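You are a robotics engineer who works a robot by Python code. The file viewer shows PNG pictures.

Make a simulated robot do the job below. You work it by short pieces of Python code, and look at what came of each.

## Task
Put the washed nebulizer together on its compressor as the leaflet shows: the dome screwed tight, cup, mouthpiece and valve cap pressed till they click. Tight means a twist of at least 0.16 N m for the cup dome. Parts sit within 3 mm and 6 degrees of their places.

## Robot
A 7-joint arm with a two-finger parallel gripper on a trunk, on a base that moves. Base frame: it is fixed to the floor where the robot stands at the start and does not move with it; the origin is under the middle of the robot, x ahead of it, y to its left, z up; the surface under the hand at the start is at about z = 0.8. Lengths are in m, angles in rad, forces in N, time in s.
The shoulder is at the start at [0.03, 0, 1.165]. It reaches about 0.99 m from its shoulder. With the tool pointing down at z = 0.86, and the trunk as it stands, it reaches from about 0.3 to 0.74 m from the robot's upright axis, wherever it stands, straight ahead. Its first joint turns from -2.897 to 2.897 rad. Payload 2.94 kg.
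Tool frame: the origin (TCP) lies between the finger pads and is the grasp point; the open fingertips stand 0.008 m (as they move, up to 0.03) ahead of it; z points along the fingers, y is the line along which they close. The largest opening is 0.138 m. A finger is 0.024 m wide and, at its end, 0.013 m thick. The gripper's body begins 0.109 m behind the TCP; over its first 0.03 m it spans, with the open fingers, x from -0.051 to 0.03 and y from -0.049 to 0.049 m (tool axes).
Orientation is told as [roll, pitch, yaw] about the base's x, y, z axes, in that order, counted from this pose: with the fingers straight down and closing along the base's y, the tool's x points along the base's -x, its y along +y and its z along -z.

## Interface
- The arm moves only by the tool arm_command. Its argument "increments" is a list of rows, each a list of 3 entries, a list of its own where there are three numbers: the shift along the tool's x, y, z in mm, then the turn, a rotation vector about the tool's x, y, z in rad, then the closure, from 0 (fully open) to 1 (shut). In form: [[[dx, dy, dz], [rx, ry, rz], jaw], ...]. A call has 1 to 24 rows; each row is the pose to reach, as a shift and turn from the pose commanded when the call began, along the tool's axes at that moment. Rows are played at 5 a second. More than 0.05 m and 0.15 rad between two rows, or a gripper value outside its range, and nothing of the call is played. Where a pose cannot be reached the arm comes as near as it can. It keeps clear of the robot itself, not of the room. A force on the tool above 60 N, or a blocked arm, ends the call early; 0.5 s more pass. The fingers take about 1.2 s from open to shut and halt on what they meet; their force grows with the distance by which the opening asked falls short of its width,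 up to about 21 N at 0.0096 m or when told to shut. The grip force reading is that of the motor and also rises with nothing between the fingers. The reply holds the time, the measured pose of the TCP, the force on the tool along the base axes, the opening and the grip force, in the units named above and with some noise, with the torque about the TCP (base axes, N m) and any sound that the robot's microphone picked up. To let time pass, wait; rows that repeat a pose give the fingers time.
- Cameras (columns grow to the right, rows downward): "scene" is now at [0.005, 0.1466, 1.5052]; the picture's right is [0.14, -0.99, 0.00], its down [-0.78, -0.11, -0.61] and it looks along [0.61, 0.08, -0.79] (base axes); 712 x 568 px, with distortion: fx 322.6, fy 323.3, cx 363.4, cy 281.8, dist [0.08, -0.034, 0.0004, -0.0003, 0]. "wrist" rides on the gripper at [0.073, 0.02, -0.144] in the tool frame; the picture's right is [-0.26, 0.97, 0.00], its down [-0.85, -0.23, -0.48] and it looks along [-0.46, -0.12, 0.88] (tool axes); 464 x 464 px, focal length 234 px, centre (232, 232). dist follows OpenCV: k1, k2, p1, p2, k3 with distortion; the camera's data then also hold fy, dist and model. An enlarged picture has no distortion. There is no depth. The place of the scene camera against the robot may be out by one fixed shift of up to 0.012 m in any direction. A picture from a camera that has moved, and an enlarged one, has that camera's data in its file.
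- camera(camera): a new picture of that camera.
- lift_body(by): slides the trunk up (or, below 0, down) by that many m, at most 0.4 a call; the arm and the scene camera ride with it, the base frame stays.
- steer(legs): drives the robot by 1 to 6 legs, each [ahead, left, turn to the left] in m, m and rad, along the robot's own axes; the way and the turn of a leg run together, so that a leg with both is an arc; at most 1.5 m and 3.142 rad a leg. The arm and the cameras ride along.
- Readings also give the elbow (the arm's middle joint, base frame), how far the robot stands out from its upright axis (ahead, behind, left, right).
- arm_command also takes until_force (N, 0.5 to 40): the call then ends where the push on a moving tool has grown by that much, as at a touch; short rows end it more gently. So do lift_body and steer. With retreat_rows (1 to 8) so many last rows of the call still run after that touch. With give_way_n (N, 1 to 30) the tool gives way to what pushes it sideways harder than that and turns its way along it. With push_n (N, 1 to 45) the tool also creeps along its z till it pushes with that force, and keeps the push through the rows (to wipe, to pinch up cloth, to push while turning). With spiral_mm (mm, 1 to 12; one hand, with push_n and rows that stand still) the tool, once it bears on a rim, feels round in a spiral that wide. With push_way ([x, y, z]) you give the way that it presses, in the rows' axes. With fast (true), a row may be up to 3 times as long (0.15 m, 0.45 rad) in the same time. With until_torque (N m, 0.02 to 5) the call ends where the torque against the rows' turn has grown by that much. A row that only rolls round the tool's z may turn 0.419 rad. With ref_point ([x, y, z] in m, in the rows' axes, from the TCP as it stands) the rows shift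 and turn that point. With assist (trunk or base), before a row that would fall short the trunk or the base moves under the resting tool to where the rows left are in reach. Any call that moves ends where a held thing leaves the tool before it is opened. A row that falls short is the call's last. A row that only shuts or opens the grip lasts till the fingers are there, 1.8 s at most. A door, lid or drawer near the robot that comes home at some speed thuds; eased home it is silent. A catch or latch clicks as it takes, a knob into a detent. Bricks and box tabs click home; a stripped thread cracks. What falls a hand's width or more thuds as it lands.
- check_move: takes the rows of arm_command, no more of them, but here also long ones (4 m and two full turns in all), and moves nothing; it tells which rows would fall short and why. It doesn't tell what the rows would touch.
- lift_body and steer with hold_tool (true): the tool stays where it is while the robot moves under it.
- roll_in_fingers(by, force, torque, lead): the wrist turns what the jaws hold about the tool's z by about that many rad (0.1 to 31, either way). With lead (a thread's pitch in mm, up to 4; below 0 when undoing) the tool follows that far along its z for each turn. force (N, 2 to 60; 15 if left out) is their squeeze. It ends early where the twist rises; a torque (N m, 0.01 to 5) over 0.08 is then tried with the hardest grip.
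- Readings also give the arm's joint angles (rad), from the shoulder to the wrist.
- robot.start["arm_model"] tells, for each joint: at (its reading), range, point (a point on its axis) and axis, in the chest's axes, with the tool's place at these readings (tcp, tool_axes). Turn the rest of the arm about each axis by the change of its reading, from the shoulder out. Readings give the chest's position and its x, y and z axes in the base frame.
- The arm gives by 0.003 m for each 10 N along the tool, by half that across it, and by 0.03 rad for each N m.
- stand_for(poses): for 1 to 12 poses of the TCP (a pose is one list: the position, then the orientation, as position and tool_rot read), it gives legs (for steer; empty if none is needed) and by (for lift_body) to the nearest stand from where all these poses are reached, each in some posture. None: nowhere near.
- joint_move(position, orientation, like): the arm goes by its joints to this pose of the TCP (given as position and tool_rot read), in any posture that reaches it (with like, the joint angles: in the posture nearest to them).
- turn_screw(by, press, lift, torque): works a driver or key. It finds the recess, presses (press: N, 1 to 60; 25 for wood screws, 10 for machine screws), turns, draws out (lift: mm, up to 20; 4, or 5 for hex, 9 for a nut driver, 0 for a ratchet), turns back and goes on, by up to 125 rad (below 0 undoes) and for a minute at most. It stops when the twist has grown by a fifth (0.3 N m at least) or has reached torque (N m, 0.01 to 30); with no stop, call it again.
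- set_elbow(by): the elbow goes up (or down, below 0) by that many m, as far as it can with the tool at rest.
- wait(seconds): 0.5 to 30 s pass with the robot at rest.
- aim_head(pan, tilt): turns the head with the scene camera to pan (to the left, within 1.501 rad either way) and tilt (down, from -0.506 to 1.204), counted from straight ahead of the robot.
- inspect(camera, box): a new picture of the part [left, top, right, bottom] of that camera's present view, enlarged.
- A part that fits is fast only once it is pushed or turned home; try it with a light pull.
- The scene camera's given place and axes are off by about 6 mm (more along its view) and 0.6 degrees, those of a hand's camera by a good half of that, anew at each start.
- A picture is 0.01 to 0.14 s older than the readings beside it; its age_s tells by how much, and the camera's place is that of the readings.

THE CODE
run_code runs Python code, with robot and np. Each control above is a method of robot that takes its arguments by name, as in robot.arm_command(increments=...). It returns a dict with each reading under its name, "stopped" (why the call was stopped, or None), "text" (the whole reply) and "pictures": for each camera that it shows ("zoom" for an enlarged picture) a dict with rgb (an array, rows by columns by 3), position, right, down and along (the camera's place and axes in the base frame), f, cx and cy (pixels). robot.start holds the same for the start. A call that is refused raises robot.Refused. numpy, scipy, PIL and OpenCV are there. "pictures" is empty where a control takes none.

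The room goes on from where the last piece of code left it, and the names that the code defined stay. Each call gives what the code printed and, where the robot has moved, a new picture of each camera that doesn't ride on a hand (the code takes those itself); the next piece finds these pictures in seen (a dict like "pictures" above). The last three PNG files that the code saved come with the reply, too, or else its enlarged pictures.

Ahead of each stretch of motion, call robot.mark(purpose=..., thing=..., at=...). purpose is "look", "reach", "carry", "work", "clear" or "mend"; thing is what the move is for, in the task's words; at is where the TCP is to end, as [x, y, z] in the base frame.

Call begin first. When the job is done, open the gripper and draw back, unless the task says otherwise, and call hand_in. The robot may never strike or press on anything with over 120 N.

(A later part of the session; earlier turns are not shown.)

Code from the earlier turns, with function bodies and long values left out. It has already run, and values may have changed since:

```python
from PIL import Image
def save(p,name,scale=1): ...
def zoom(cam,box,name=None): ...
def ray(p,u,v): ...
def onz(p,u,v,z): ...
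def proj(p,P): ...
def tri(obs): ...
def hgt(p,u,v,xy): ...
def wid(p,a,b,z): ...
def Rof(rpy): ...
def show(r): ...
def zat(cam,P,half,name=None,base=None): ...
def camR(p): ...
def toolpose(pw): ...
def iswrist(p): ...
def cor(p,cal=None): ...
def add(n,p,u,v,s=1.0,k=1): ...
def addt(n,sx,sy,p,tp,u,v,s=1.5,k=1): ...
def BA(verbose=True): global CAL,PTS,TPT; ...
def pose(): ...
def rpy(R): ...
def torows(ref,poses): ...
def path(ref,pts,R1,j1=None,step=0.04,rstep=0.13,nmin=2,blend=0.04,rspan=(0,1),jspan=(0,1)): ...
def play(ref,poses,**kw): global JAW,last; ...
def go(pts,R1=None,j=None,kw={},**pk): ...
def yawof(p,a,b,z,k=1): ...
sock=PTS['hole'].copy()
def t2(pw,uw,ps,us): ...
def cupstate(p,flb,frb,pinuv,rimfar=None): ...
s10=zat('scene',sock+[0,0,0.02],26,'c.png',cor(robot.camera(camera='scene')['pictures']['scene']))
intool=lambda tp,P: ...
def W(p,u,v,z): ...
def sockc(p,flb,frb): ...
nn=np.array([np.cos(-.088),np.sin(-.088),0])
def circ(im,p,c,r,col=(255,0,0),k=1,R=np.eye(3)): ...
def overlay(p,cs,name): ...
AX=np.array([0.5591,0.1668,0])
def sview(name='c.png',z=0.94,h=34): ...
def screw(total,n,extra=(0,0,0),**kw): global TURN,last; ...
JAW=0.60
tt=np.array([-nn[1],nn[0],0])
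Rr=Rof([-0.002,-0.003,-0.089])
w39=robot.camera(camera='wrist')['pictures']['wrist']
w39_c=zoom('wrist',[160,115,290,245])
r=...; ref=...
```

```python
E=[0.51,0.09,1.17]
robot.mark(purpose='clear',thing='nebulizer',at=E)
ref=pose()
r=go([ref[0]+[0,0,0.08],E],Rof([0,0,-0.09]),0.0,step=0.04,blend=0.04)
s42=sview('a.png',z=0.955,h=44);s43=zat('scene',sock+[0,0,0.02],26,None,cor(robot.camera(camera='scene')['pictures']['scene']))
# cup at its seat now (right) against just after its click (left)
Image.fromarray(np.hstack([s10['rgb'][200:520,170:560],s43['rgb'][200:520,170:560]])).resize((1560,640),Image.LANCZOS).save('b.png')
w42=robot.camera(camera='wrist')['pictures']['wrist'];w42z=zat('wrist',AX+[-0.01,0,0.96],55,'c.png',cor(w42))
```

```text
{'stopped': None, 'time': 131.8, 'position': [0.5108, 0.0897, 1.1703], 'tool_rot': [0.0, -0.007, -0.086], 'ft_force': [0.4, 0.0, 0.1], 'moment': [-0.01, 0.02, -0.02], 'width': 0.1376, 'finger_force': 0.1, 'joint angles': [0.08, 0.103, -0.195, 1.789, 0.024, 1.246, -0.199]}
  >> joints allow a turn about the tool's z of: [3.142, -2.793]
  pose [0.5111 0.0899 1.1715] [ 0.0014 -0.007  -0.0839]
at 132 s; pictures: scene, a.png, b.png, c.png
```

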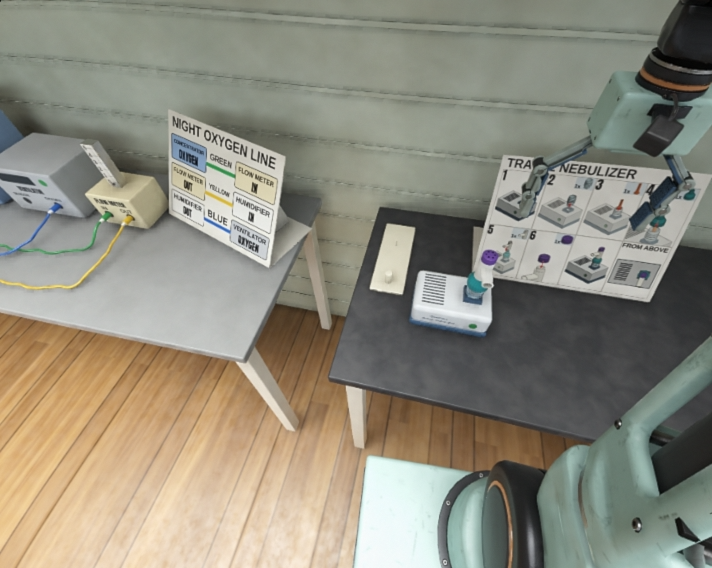

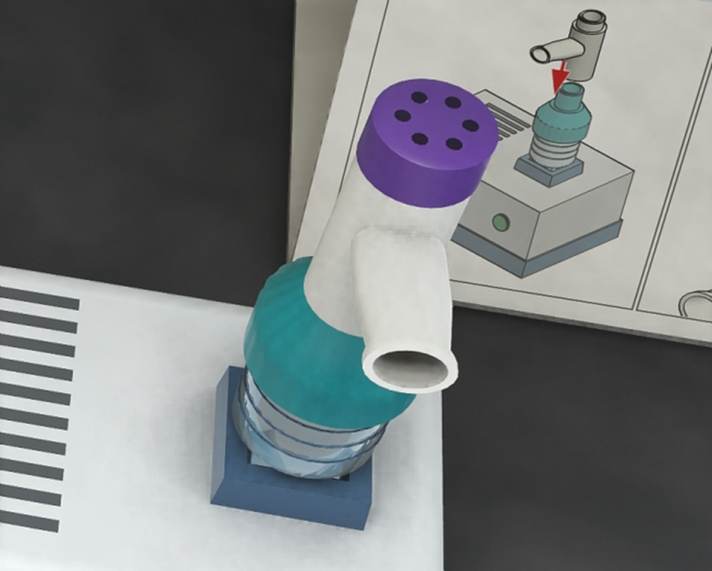

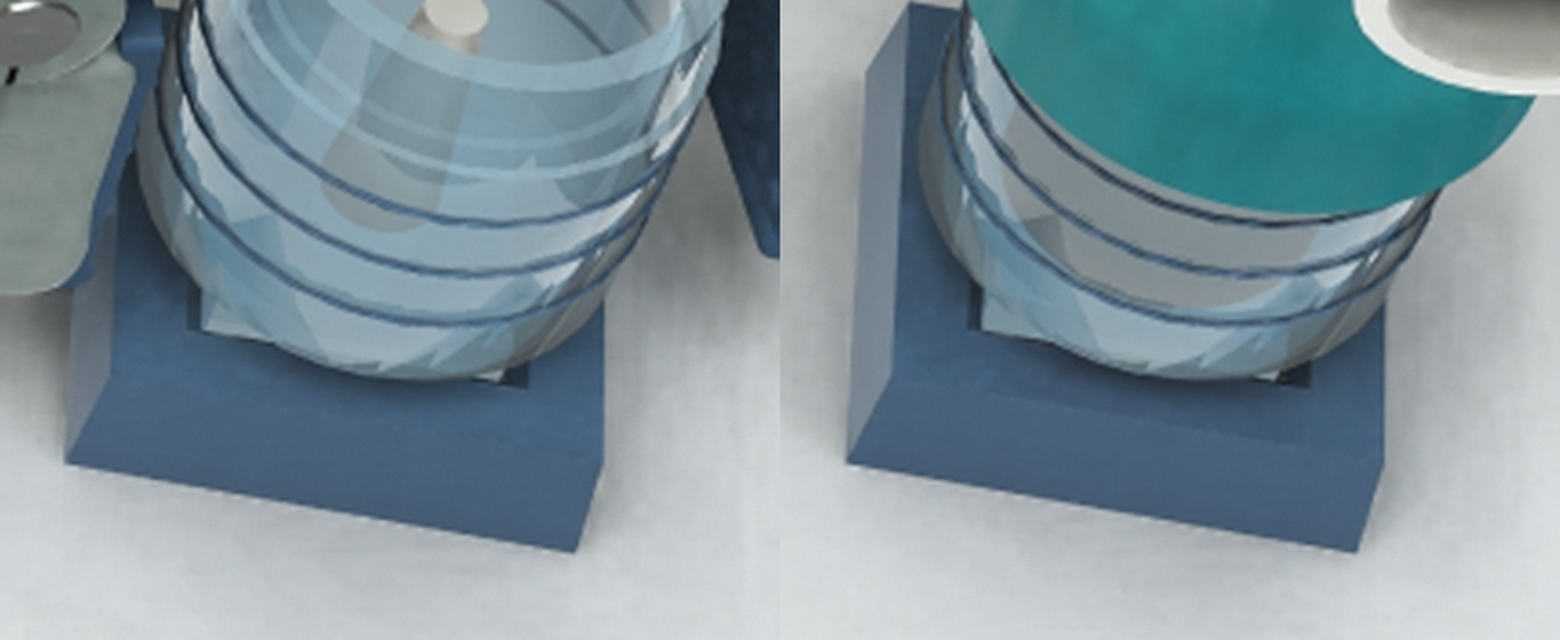

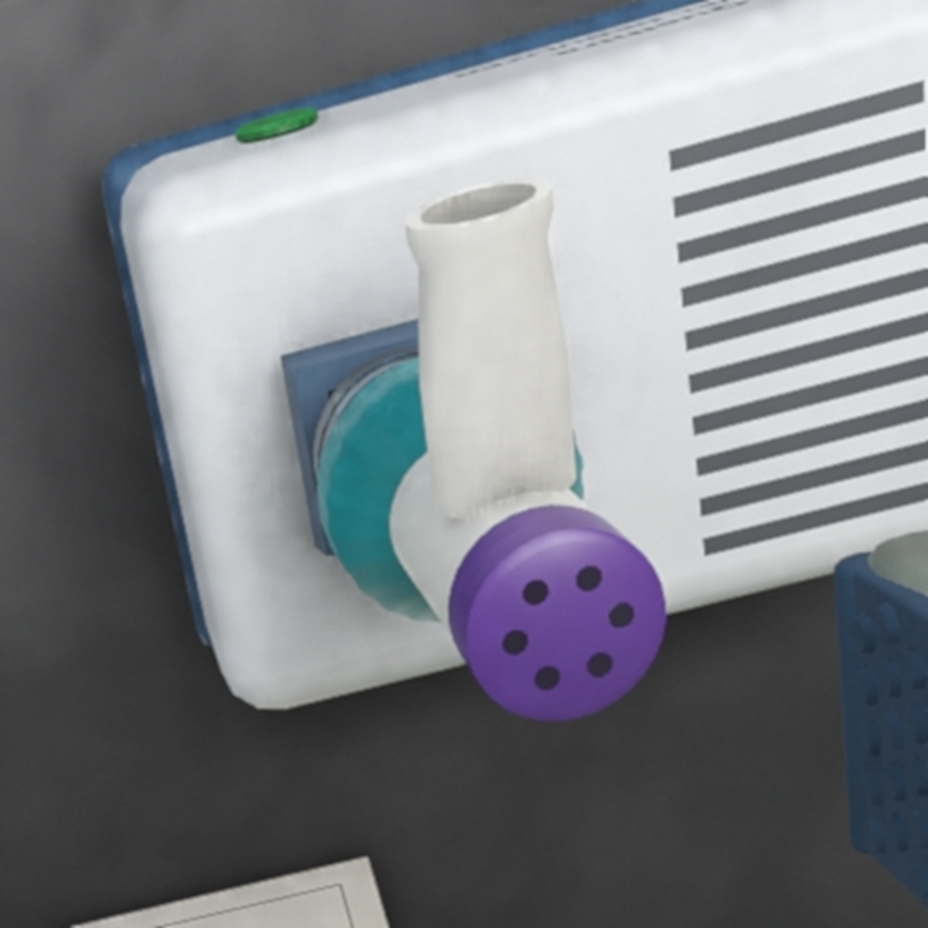

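```python
lip=t2(w42z,(479,204),s42,(410,369));cp=t2(w42z,(568,628.3),s42,(436.3,120.5));fr=t2(w42z,(281,355),s42,(364,529))
d=lip[0]-cp[0];print(lip,cp,'spout az',np.degrees(np.arctan2(d[1],d[0])),'front',np.degrees(np.pi-0.087))
print('cap off the socket axis',cp[0]-(fr[0]+0.021*nn+0.021*tt))
```

```text
(array([0.5015, 0.1715, 0.9951]), [0.0003199098250686649, 0.00031990982506861527]) (array([0.5608, 0.1664, 1.0185]), [0.00039852936542676253, 0.00039852936542680845]) spout az 175.12720904337084 front 175.01526718236184
cap off the socket axis [0.0005 0.0001 0.1407]
at 132 s; pictures: none, as the robot has not moved
```

Request:
hand_in()

```text
Handed in.
```

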